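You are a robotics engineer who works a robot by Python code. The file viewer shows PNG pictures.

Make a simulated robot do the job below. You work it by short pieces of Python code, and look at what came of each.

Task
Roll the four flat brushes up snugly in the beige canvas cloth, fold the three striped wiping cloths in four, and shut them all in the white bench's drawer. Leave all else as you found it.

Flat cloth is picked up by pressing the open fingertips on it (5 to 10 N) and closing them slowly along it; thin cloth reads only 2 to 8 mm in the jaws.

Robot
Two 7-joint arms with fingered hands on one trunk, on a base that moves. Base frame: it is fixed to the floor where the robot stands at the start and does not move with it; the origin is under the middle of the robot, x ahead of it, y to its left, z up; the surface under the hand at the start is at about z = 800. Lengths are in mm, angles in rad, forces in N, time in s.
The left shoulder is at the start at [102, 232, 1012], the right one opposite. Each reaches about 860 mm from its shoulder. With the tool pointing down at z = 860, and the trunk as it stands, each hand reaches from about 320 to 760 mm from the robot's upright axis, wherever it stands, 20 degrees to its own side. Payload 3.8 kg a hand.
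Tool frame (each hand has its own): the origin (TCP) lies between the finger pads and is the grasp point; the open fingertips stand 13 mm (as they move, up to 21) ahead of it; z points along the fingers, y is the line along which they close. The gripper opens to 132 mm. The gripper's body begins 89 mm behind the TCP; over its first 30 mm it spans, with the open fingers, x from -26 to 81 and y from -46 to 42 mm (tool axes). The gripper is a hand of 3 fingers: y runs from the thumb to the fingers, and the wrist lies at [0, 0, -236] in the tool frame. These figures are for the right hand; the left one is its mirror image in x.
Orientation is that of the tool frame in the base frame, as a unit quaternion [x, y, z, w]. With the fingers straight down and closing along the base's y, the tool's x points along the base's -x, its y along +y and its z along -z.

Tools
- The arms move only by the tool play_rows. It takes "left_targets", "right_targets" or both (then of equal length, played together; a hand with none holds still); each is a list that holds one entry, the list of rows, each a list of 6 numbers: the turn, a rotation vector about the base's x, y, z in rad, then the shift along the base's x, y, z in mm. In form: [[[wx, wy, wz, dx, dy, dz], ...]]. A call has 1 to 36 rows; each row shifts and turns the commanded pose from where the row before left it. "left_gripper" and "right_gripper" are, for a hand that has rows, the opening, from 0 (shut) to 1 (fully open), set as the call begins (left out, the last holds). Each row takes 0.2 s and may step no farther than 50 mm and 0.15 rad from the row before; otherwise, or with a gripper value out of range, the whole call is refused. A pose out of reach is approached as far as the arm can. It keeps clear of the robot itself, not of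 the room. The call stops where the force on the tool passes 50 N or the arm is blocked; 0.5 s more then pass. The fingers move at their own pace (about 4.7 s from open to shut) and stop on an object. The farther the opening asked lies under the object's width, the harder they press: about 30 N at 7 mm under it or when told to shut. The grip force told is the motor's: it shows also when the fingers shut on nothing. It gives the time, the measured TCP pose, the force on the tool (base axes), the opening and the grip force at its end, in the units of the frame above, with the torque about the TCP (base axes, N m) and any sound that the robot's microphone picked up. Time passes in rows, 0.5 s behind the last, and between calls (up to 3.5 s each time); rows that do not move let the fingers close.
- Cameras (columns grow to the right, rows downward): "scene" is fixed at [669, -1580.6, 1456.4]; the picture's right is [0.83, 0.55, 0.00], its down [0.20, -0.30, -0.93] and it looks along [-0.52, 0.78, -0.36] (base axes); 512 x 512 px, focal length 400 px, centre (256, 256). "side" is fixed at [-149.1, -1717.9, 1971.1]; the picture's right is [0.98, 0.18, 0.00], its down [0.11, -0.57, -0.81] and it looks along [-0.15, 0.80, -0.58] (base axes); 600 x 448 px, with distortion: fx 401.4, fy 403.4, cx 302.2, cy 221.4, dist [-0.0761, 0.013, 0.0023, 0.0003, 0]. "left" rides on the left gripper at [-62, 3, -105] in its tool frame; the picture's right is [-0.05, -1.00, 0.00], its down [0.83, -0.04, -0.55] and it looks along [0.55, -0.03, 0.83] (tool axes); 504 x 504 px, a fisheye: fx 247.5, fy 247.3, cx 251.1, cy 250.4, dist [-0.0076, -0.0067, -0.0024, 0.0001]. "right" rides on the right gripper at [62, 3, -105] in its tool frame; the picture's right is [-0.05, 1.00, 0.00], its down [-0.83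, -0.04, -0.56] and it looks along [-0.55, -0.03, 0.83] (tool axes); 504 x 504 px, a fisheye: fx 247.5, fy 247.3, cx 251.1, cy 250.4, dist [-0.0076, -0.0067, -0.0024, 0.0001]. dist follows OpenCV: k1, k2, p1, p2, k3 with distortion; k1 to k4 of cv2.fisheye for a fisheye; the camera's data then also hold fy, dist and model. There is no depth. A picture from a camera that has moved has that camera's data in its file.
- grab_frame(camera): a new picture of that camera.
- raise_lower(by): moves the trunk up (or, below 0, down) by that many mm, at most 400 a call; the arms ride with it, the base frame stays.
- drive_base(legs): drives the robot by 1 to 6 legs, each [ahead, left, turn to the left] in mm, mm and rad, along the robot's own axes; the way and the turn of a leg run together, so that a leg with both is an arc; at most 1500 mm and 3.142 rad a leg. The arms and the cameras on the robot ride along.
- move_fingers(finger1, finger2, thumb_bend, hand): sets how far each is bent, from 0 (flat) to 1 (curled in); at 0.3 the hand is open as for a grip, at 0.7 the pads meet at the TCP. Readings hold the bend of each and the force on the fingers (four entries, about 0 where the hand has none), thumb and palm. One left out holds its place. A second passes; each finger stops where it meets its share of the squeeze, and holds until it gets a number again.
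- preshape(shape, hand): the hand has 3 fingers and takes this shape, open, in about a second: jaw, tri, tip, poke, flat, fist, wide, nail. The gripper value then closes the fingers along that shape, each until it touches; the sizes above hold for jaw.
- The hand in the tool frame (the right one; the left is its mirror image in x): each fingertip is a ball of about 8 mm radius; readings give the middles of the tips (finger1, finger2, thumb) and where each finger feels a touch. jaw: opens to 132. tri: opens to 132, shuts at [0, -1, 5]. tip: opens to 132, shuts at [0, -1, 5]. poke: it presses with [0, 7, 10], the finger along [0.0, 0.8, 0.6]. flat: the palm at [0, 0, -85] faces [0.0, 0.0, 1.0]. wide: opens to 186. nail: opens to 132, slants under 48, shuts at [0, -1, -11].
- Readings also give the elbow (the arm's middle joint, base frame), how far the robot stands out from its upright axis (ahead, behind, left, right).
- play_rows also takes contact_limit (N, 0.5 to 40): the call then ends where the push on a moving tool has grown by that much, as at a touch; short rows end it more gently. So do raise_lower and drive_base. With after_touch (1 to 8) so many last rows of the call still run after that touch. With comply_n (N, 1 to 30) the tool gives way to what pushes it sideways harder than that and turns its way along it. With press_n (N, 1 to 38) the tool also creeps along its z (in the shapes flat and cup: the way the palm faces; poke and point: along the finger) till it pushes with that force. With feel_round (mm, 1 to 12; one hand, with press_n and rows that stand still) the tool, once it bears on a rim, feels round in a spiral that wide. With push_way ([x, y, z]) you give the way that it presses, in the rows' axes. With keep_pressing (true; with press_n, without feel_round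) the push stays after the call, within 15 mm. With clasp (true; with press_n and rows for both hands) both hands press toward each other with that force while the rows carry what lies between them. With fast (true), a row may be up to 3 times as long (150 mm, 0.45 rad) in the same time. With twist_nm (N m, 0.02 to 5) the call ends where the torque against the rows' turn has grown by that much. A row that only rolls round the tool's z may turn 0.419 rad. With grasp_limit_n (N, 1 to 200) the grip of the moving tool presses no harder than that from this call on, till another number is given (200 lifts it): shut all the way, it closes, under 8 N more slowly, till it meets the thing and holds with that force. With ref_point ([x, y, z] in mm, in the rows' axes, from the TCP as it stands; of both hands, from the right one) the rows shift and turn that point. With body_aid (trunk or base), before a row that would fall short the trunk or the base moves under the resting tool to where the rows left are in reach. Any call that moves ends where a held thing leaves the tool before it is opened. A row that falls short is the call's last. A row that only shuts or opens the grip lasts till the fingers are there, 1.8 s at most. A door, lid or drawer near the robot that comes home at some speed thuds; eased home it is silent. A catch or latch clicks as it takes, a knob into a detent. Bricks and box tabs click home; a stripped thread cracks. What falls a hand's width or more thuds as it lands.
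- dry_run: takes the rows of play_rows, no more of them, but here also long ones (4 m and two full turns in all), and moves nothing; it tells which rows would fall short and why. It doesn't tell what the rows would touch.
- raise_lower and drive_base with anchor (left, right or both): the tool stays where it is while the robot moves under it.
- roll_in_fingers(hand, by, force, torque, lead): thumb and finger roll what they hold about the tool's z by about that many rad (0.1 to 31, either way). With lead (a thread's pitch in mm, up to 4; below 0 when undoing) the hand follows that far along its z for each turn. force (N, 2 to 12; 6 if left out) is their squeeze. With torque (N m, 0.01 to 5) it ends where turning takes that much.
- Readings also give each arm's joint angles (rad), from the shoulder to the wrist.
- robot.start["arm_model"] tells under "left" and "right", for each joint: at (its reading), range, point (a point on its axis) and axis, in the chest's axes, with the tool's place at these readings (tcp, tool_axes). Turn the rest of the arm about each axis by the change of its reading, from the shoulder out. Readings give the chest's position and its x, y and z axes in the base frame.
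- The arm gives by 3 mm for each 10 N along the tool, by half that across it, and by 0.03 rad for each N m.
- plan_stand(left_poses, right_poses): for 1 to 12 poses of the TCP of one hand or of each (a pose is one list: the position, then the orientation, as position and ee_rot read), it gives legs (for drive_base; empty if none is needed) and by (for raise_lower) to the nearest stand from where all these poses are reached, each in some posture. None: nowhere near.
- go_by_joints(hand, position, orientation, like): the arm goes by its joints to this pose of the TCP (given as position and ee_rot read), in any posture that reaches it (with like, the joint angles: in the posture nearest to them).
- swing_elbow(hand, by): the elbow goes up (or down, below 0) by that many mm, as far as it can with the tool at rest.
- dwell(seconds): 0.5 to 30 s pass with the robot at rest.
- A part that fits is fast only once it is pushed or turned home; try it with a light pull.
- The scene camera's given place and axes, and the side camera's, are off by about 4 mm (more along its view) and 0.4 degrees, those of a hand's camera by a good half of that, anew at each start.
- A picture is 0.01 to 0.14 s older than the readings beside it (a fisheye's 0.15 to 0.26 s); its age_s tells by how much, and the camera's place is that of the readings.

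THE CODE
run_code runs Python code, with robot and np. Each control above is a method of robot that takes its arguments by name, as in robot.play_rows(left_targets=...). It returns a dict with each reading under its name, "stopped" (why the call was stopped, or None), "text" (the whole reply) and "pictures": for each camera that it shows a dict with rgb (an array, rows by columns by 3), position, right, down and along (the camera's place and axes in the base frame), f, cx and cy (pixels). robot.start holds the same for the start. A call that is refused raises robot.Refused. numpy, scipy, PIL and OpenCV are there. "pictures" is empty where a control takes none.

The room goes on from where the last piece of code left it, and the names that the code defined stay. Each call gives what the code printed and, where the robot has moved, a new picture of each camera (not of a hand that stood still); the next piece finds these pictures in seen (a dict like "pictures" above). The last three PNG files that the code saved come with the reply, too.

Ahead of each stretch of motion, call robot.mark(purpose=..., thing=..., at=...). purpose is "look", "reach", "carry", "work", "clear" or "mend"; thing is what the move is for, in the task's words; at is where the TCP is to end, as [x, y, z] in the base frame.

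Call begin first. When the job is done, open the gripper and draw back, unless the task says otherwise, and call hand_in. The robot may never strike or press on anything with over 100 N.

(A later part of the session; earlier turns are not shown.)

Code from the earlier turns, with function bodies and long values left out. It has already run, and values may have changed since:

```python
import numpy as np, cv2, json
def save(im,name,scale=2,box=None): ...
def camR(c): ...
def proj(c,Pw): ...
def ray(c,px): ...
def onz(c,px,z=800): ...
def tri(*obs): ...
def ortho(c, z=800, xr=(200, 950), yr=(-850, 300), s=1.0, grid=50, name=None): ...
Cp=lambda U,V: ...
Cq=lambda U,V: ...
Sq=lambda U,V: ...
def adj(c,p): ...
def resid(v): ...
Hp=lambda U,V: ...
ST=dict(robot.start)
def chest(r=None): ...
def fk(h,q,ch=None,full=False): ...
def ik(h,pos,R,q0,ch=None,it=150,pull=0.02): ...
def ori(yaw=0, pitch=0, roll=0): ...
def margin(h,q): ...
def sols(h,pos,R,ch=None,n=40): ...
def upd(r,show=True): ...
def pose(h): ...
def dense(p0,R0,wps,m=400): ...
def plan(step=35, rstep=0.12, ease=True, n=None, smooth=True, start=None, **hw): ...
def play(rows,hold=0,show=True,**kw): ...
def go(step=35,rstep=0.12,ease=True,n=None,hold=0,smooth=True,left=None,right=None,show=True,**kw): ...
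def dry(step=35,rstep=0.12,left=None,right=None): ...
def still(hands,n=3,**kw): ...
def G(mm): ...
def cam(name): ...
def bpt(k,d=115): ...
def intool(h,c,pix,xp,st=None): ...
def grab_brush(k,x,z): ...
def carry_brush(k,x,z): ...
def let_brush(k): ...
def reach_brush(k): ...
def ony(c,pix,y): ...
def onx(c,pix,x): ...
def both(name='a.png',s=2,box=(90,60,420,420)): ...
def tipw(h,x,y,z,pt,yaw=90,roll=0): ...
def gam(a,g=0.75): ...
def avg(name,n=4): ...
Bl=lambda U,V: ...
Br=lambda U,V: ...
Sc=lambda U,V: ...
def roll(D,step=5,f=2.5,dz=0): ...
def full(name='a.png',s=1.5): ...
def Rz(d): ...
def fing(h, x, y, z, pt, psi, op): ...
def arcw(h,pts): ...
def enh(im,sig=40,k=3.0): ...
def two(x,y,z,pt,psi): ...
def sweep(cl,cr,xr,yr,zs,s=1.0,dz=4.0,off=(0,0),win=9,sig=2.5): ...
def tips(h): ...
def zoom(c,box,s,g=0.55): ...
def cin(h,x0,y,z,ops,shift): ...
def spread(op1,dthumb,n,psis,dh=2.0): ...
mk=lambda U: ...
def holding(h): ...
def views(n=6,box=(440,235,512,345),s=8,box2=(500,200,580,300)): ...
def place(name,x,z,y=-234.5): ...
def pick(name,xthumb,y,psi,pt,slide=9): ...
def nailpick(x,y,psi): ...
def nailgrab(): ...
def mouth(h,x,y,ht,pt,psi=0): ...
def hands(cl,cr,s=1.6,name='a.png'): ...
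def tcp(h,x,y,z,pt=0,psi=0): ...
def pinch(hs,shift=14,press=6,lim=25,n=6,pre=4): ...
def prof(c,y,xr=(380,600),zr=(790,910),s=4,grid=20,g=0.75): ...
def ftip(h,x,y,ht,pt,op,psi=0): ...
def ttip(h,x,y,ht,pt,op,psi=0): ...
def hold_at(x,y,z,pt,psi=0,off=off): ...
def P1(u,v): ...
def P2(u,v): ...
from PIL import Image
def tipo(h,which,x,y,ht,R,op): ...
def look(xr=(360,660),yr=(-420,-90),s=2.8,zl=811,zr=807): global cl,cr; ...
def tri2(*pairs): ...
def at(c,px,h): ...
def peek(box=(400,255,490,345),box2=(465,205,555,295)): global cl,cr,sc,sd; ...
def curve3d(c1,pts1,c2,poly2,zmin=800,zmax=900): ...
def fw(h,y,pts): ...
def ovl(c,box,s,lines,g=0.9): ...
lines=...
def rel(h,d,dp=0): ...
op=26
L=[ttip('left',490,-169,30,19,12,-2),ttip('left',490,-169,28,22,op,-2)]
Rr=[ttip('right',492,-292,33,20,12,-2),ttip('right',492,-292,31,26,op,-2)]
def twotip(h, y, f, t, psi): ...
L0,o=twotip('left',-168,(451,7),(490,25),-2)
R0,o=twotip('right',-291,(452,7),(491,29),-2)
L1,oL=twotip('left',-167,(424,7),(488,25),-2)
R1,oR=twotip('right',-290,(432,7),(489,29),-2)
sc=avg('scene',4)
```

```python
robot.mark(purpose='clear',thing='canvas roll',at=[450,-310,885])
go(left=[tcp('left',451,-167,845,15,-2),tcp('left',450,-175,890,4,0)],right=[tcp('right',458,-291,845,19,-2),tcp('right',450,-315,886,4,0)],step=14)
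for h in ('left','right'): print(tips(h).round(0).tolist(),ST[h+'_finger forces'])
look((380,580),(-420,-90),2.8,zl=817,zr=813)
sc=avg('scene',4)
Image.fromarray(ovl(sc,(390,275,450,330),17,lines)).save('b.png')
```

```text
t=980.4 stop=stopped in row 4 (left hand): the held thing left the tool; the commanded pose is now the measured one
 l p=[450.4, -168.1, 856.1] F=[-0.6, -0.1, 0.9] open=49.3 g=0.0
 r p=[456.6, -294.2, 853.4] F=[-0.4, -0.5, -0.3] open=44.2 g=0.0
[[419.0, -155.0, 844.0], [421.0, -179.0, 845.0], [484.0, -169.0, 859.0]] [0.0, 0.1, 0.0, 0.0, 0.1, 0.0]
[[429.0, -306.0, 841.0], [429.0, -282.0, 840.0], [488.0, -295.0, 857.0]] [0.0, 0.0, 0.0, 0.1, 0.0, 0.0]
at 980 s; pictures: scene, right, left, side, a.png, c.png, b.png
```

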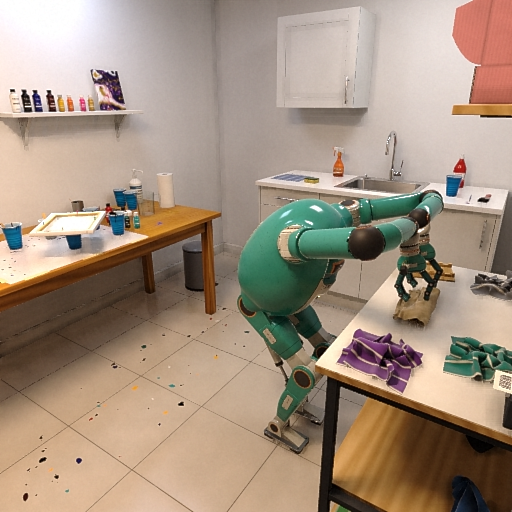

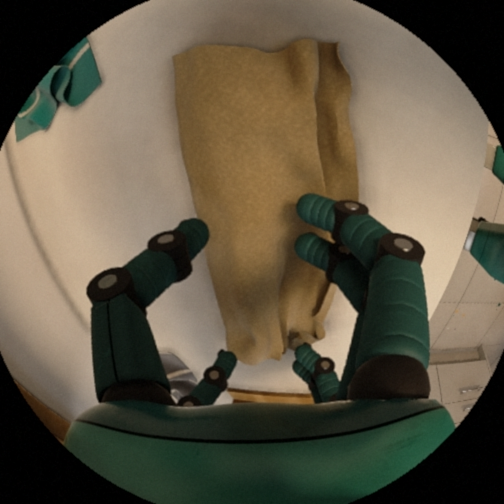

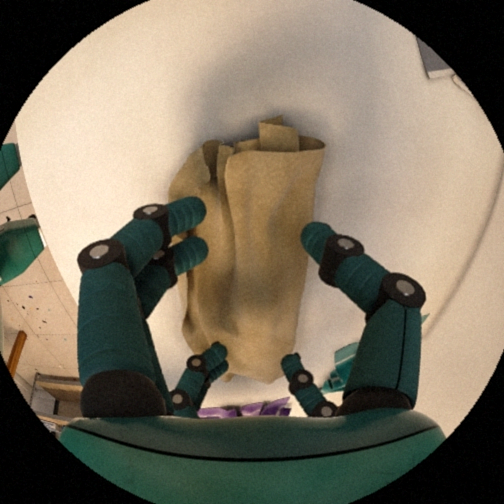

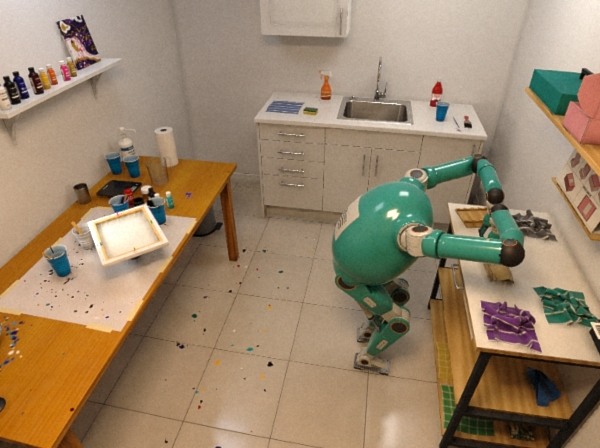

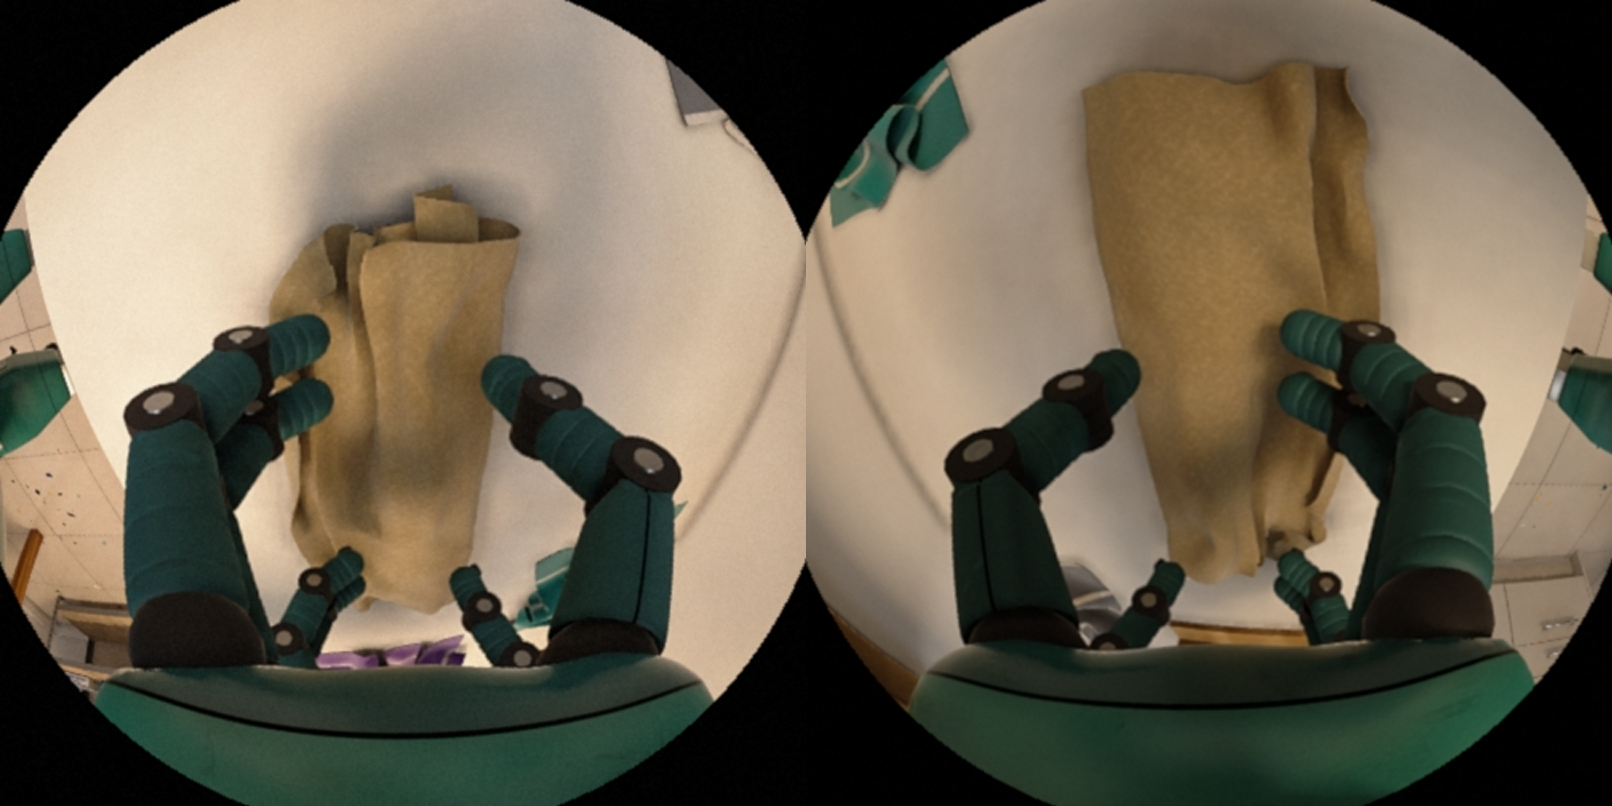

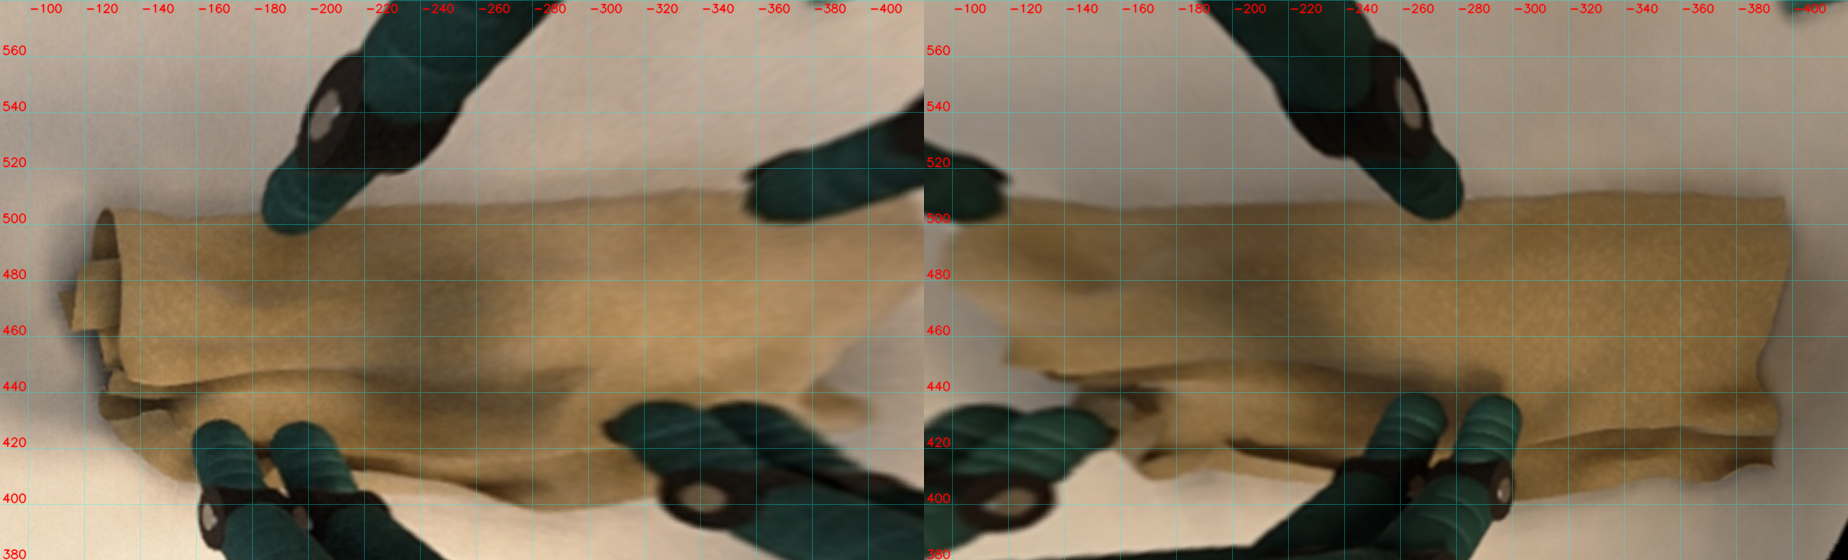

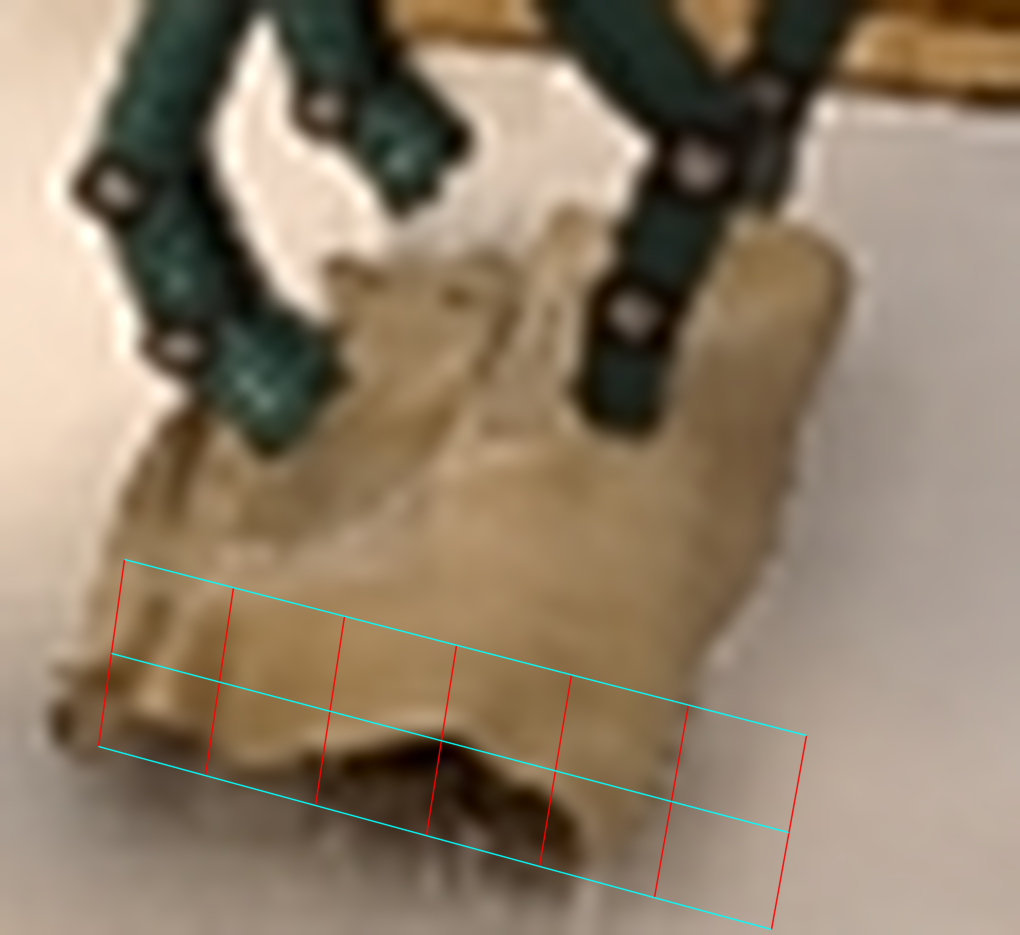

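```python
sc=avg('scene',8); sd=avg('side',8)
a=zoom(sc,(330,320,512,400),10,0.8)
Image.fromarray(a).save('a.png')
b=zoom(sd,(470,280,600,360),12,0.8)
Image.fromarray(b).save('b.png')
c1=ortho(sc,808,(290,850),(-780,-360),s=2.2,grid=50); c2=ortho(sd,808,(290,850),(-780,-360),s=2.2,grid=50)
Image.fromarray(np.hstack([c1,c2])).save('c.png')
```

```text
at 980 s; pictures: a.png, b.png, c.png
```

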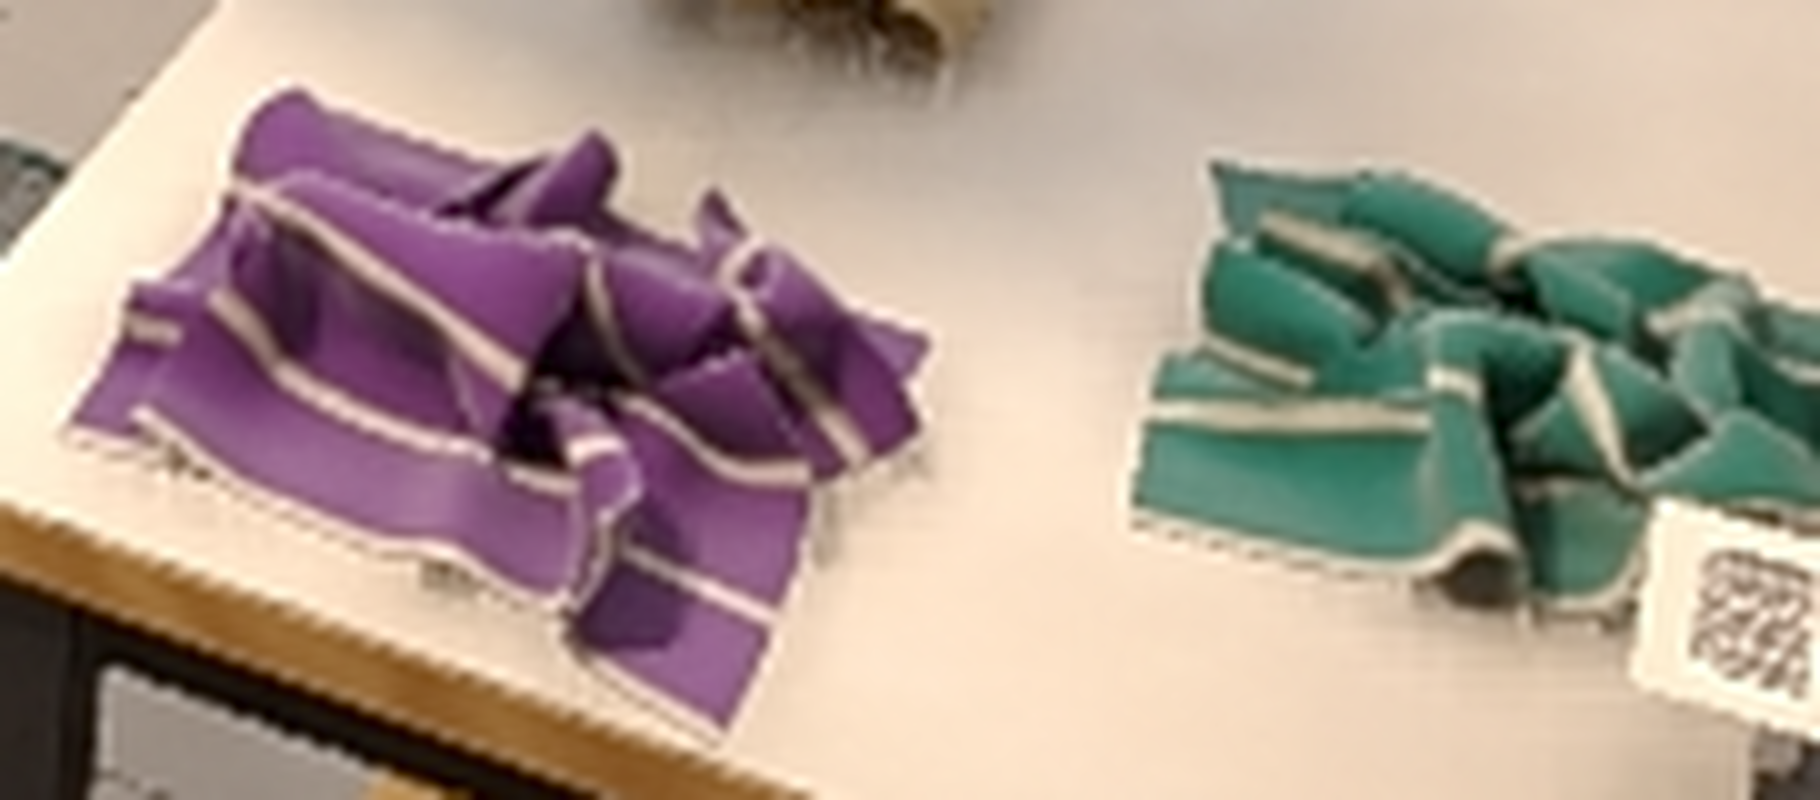

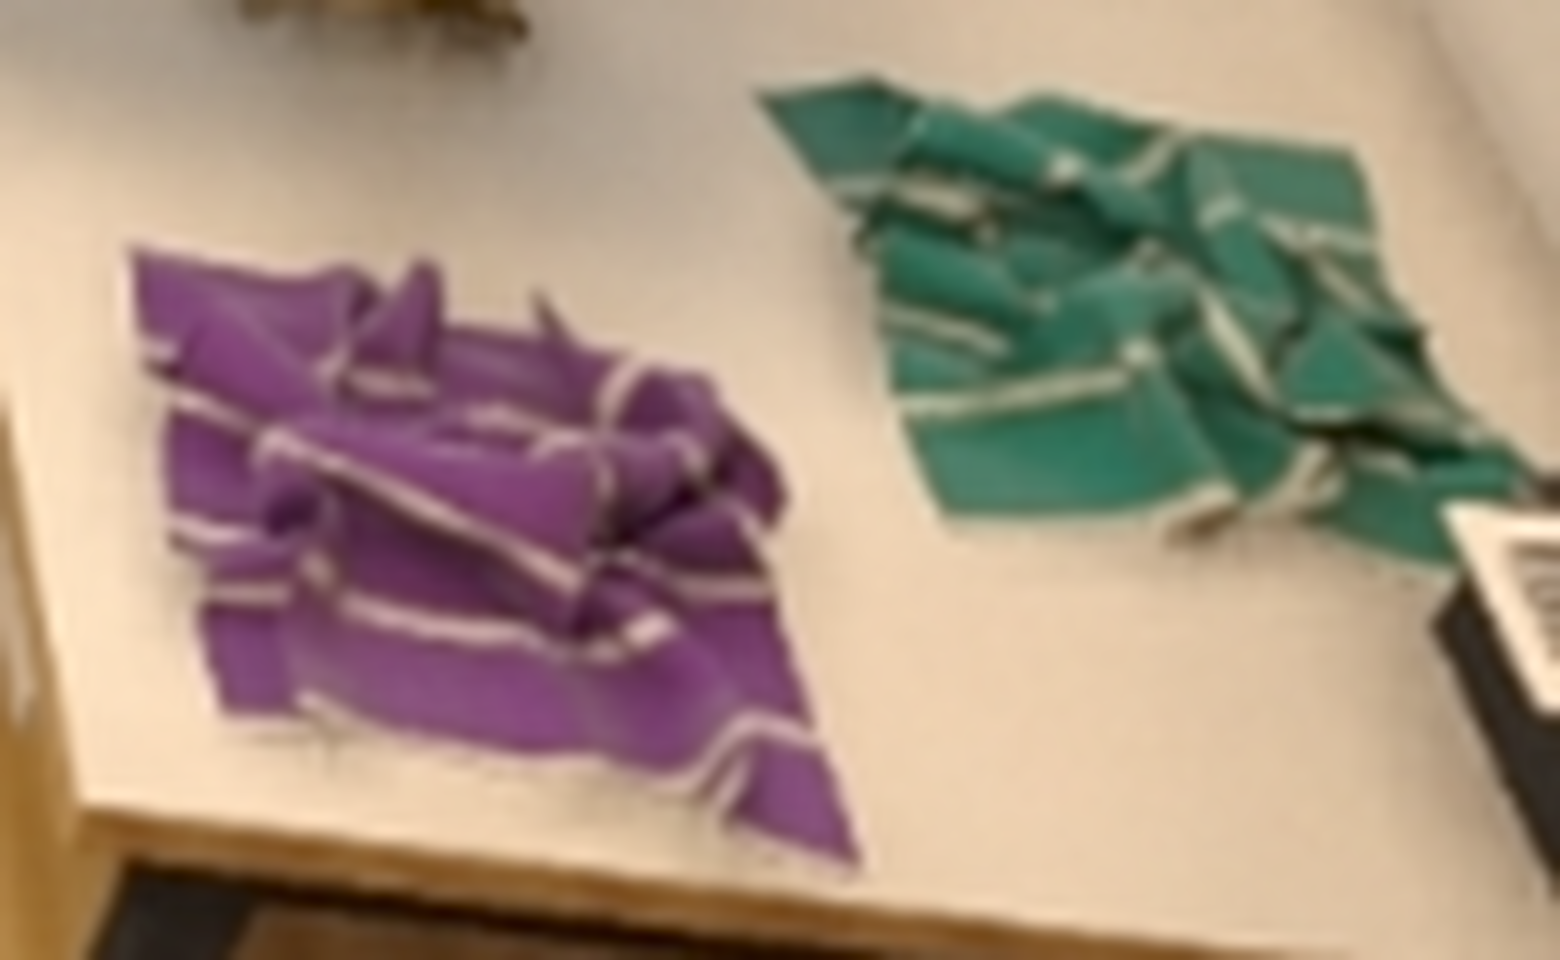

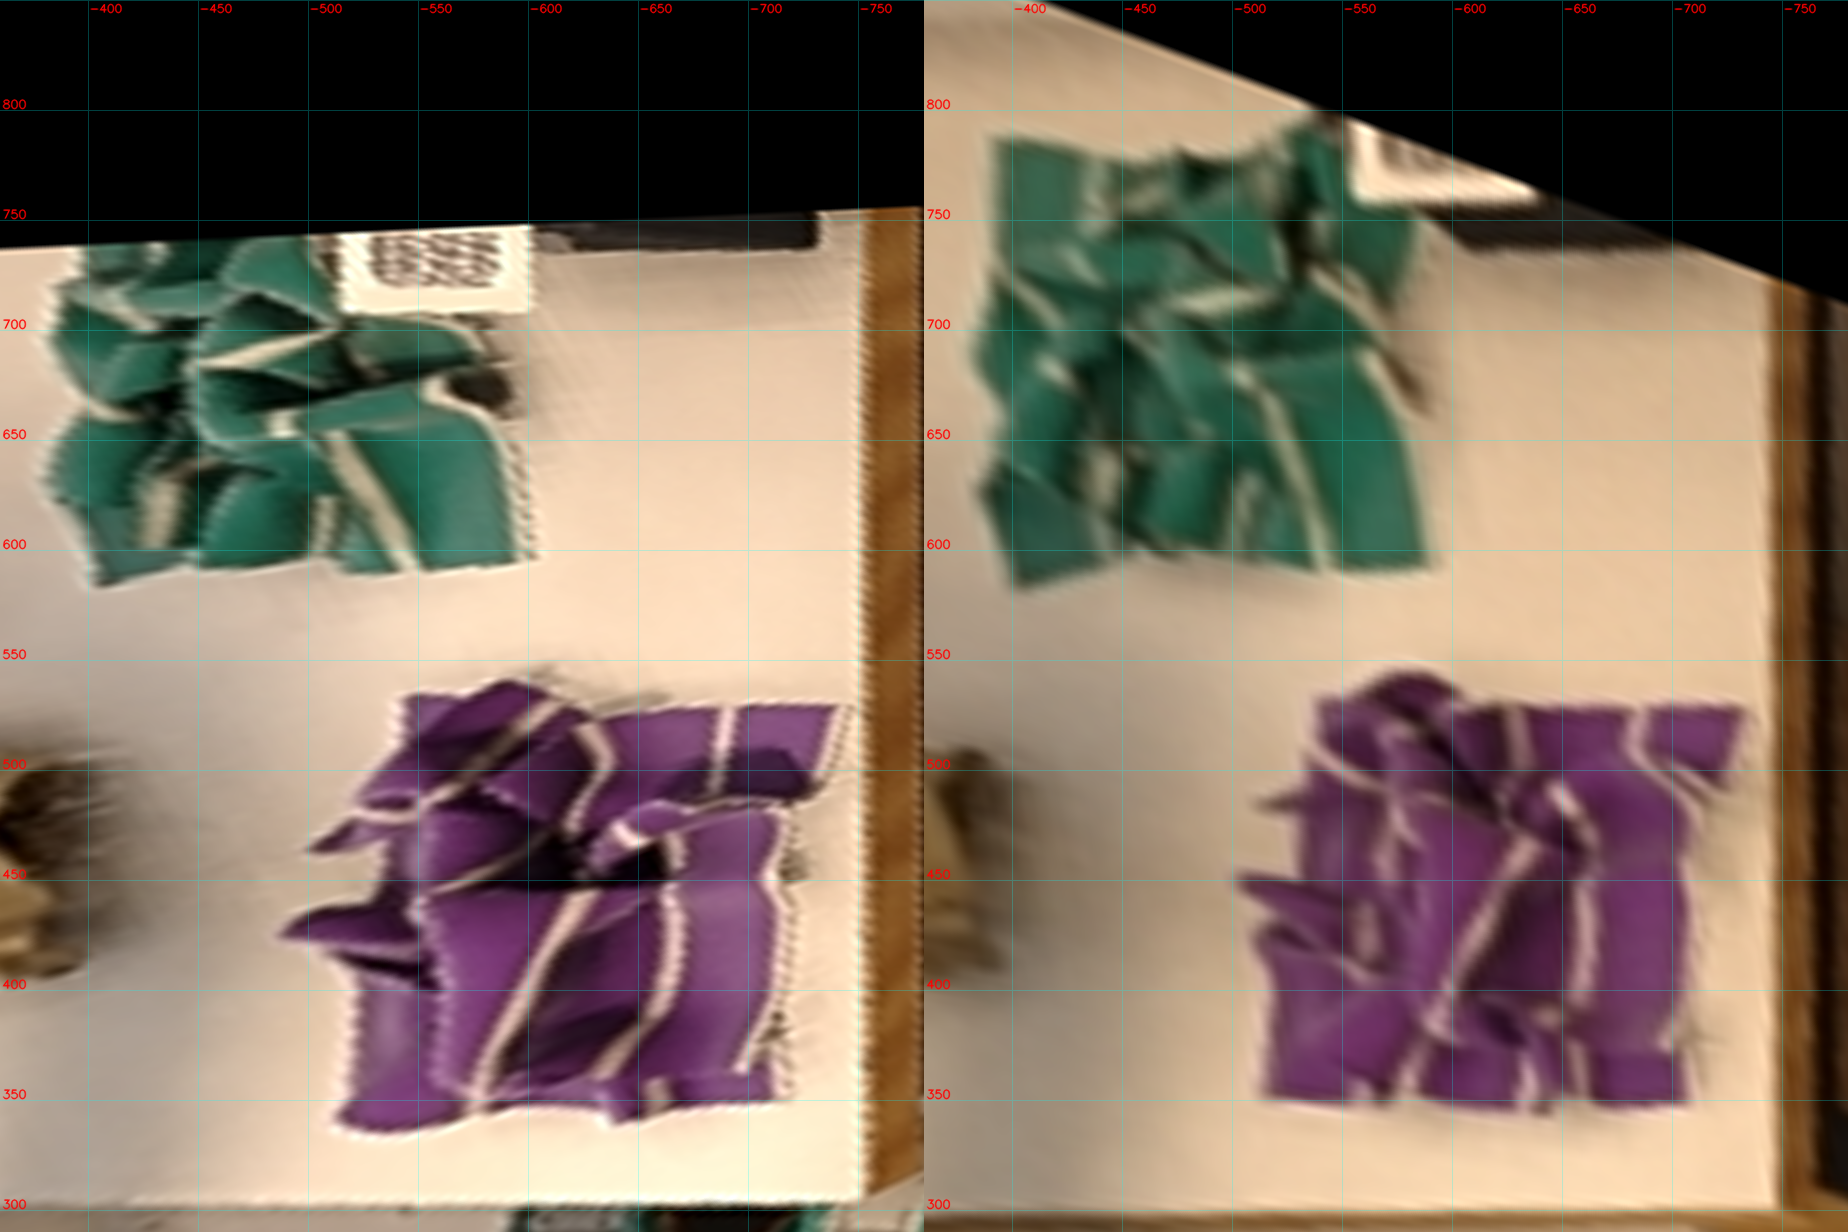

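```python
robot.mark(purpose='work',thing='canvas roll (draw tight by its tail)',at=[350,-335,818])
op=5
L=[ftip('left',414,-180,28,12,op,0),ftip('left',414,-183,9.5,12,op,0)]
Rr=[ftip('right',411,-330,28,12,op,0),ftip('right',411,-335,9.5,12,op,0)]
print(dry(left=[ftip('left',335,-183,8,12,op,0)],right=[ftip('right',335,-335,8,12,op,0)]))
go(left=L[:1],right=Rr[:1],n=6,hold=1,left_gripper=G(op),right_gripper=G(op),show=False)
go(left=L[1:],right=Rr[1:],n=4)
for h in ('left','right'): print(tips(h).round(0).tolist(),ST[h+'_finger forces'])
look((360,560),(-420,-90),2.8,zl=812,zr=808)
```

```text
6 rows: every row is in reach
left fingertips at the last pose, as now bent (base frame): [[310.0, -171.0, 810.0], [311.0, -195.0, 810.0], [376.0, -183.0, 825.0]]
right fingertips at the last pose, as now bent (base frame): [[316.0, -347.0, 807.0], [316.0, -323.0, 807.0], [376.0, -335.0, 820.0]]
None
t=983.3 stop=None
 l p=[420.3, -182.6, 823.4] F=[-0.6, 0.1, 1.4] open=4.1 g=0.1
 r p=[420.5, -335.6, 819.1] F=[-0.3, -0.6, 0.0] open=4.9 g=0.0
[[412.0, -170.0, 817.0], [412.0, -195.0, 816.0], [432.0, -182.0, 821.0]] [0.0, 0.0, 0.0, 0.0, 0.0, 0.1]
[[411.0, -347.0, 812.0], [412.0, -325.0, 812.0], [433.0, -336.0, 818.0]] [0.1, 0.1, 0.0, 0.1, 0.1, 0.1]
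at 983 s; pictures: scene, right, left, side, a.png, c.png
```

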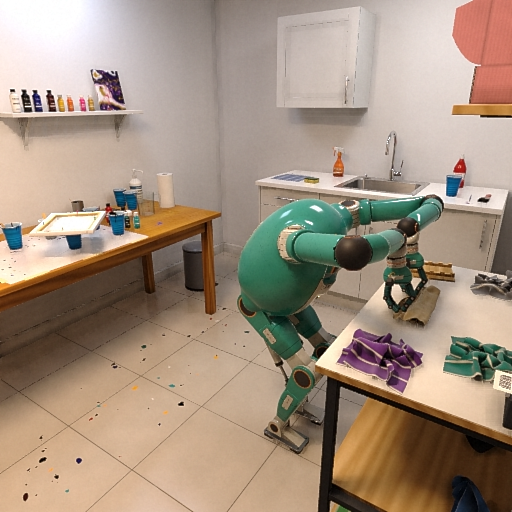

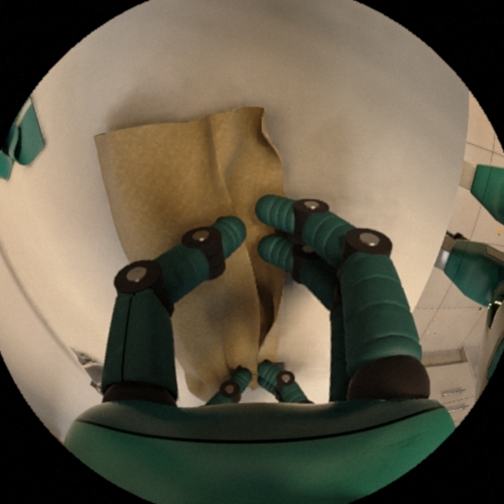

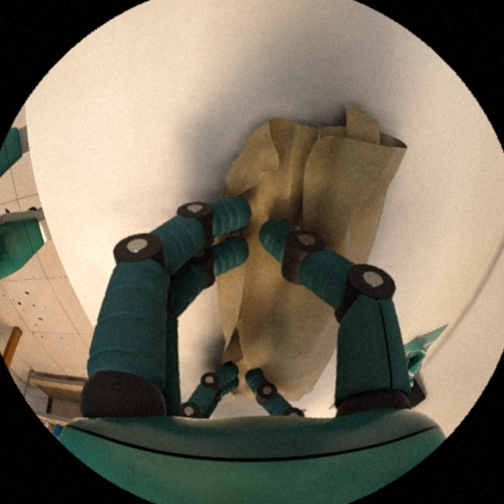

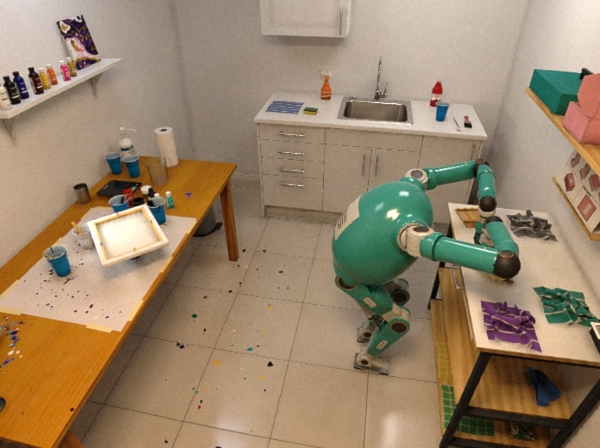

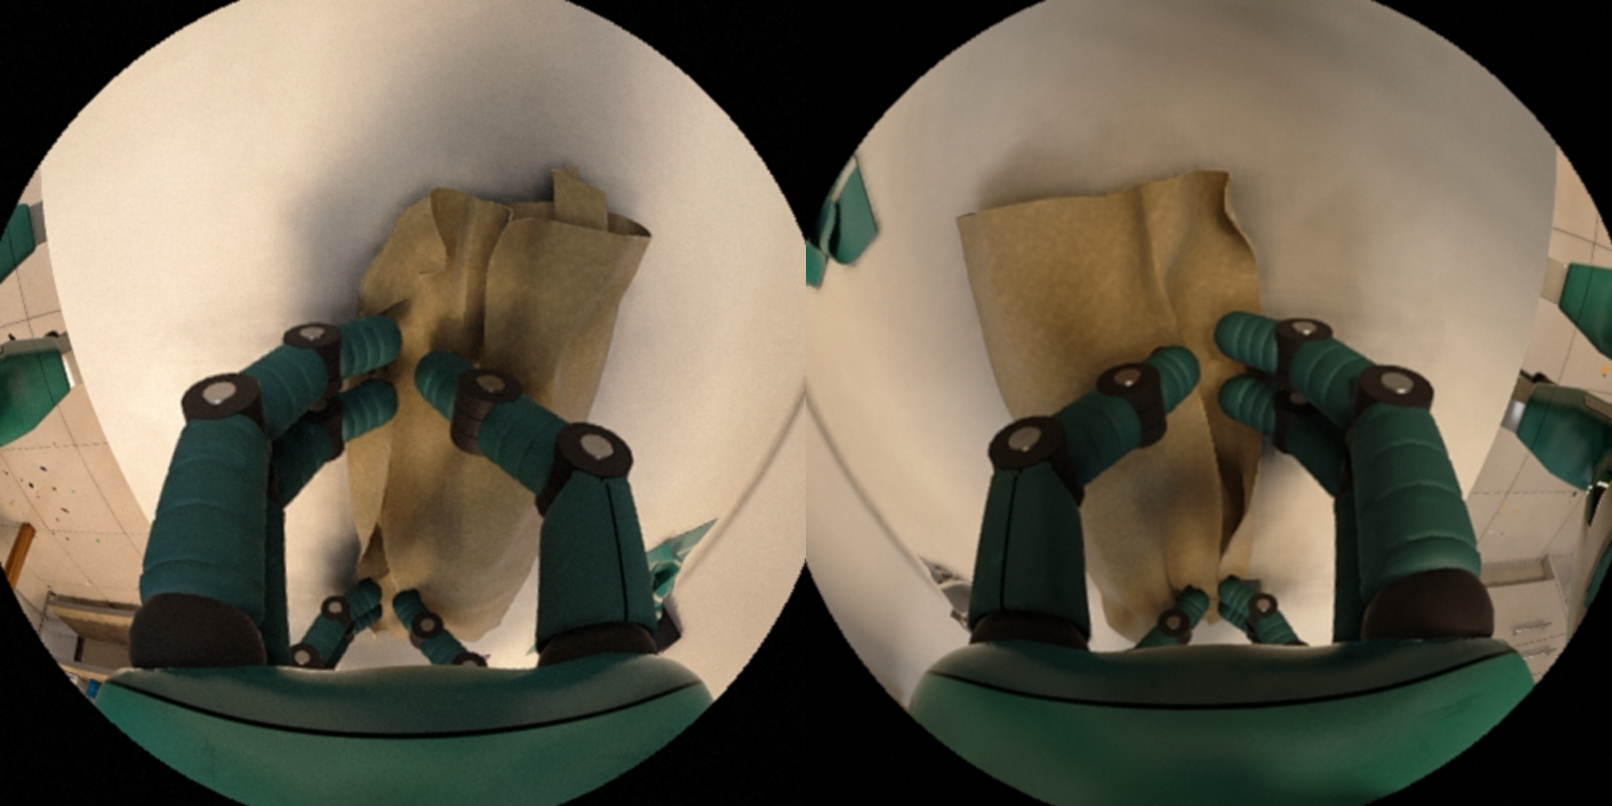

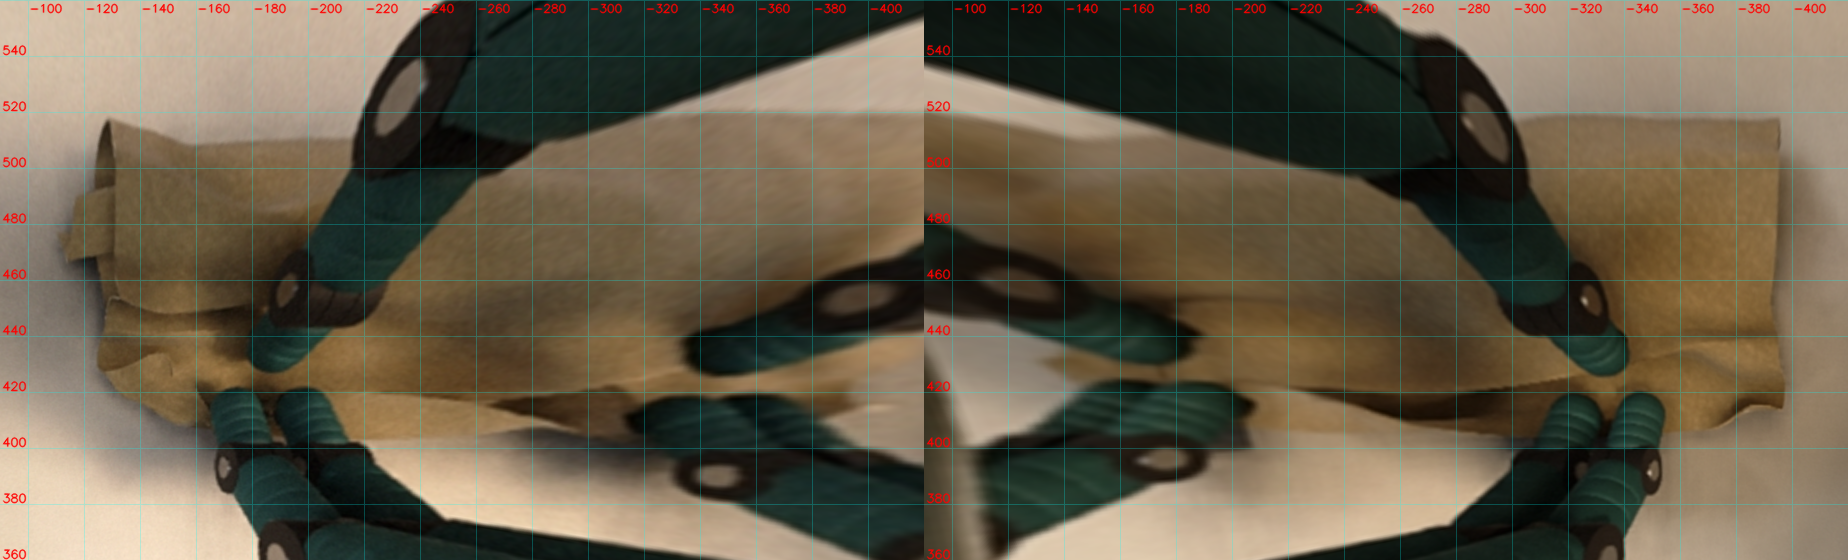

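```python
still(['left','right'],3,press_n=6,show=False)
for h in ('left','right'): print(tips(h).round(0).tolist(),ST[h+'_force'])
w=np.array([4,8,11,12,12,12,9,5,2.]); w*=75/w.sum()
rows={h:np.array([[0,0,0,-d,0,0] for d in w]) for h in ('left','right')}
play(rows,press_n=6)
for h in ('left','right'): print(tips(h).round(0).tolist(),ST[h+'_finger forces'])
look((290,490),(-420,-90),2.8,zl=817,zr=813)
sc=avg('scene',4)
lines=[([[x,-385,803],[x,-385,843]],(255,0,0)) for x in range(320,461,20)]+[([[320,-385,z],[460,-385,z]],(0,255,255)) for z in (803,823,843)]
Image.fromarray(ovl(sc,(365,270,430,330),16,lines)).save('b.png')
```

```text
[[412.0, -171.0, 814.0], [413.0, -196.0, 814.0], [433.0, -183.0, 819.0]] [-0.4, 0.6, 2.8]
[[413.0, -347.0, 811.0], [412.0, -323.0, 810.0], [433.0, -335.0, 815.0]] [-1.5, -1.1, 6.1]
t=986.8 stop=None
 l p=[349.3, -182.8, 820.3] F=[2.8, -0.1, 14.6] open=4.4 g=0.1
 r p=[349.9, -334.1, 817.3] F=[3.2, -0.9, 14.4] open=4.4 g=0.0
[[341.0, -171.0, 813.0], [342.0, -195.0, 813.0], [361.0, -182.0, 818.0]] [0.1, 0.0, 0.0, 0.1, 0.0, 0.1]
[[340.0, -346.0, 811.0], [341.0, -321.0, 811.0], [363.0, -334.0, 816.0]] [0.0, 0.0, 0.1, 0.0, 0.0, 0.1]
at 987 s; pictures: scene, right, left, side, a.png, c.png, b.png
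```

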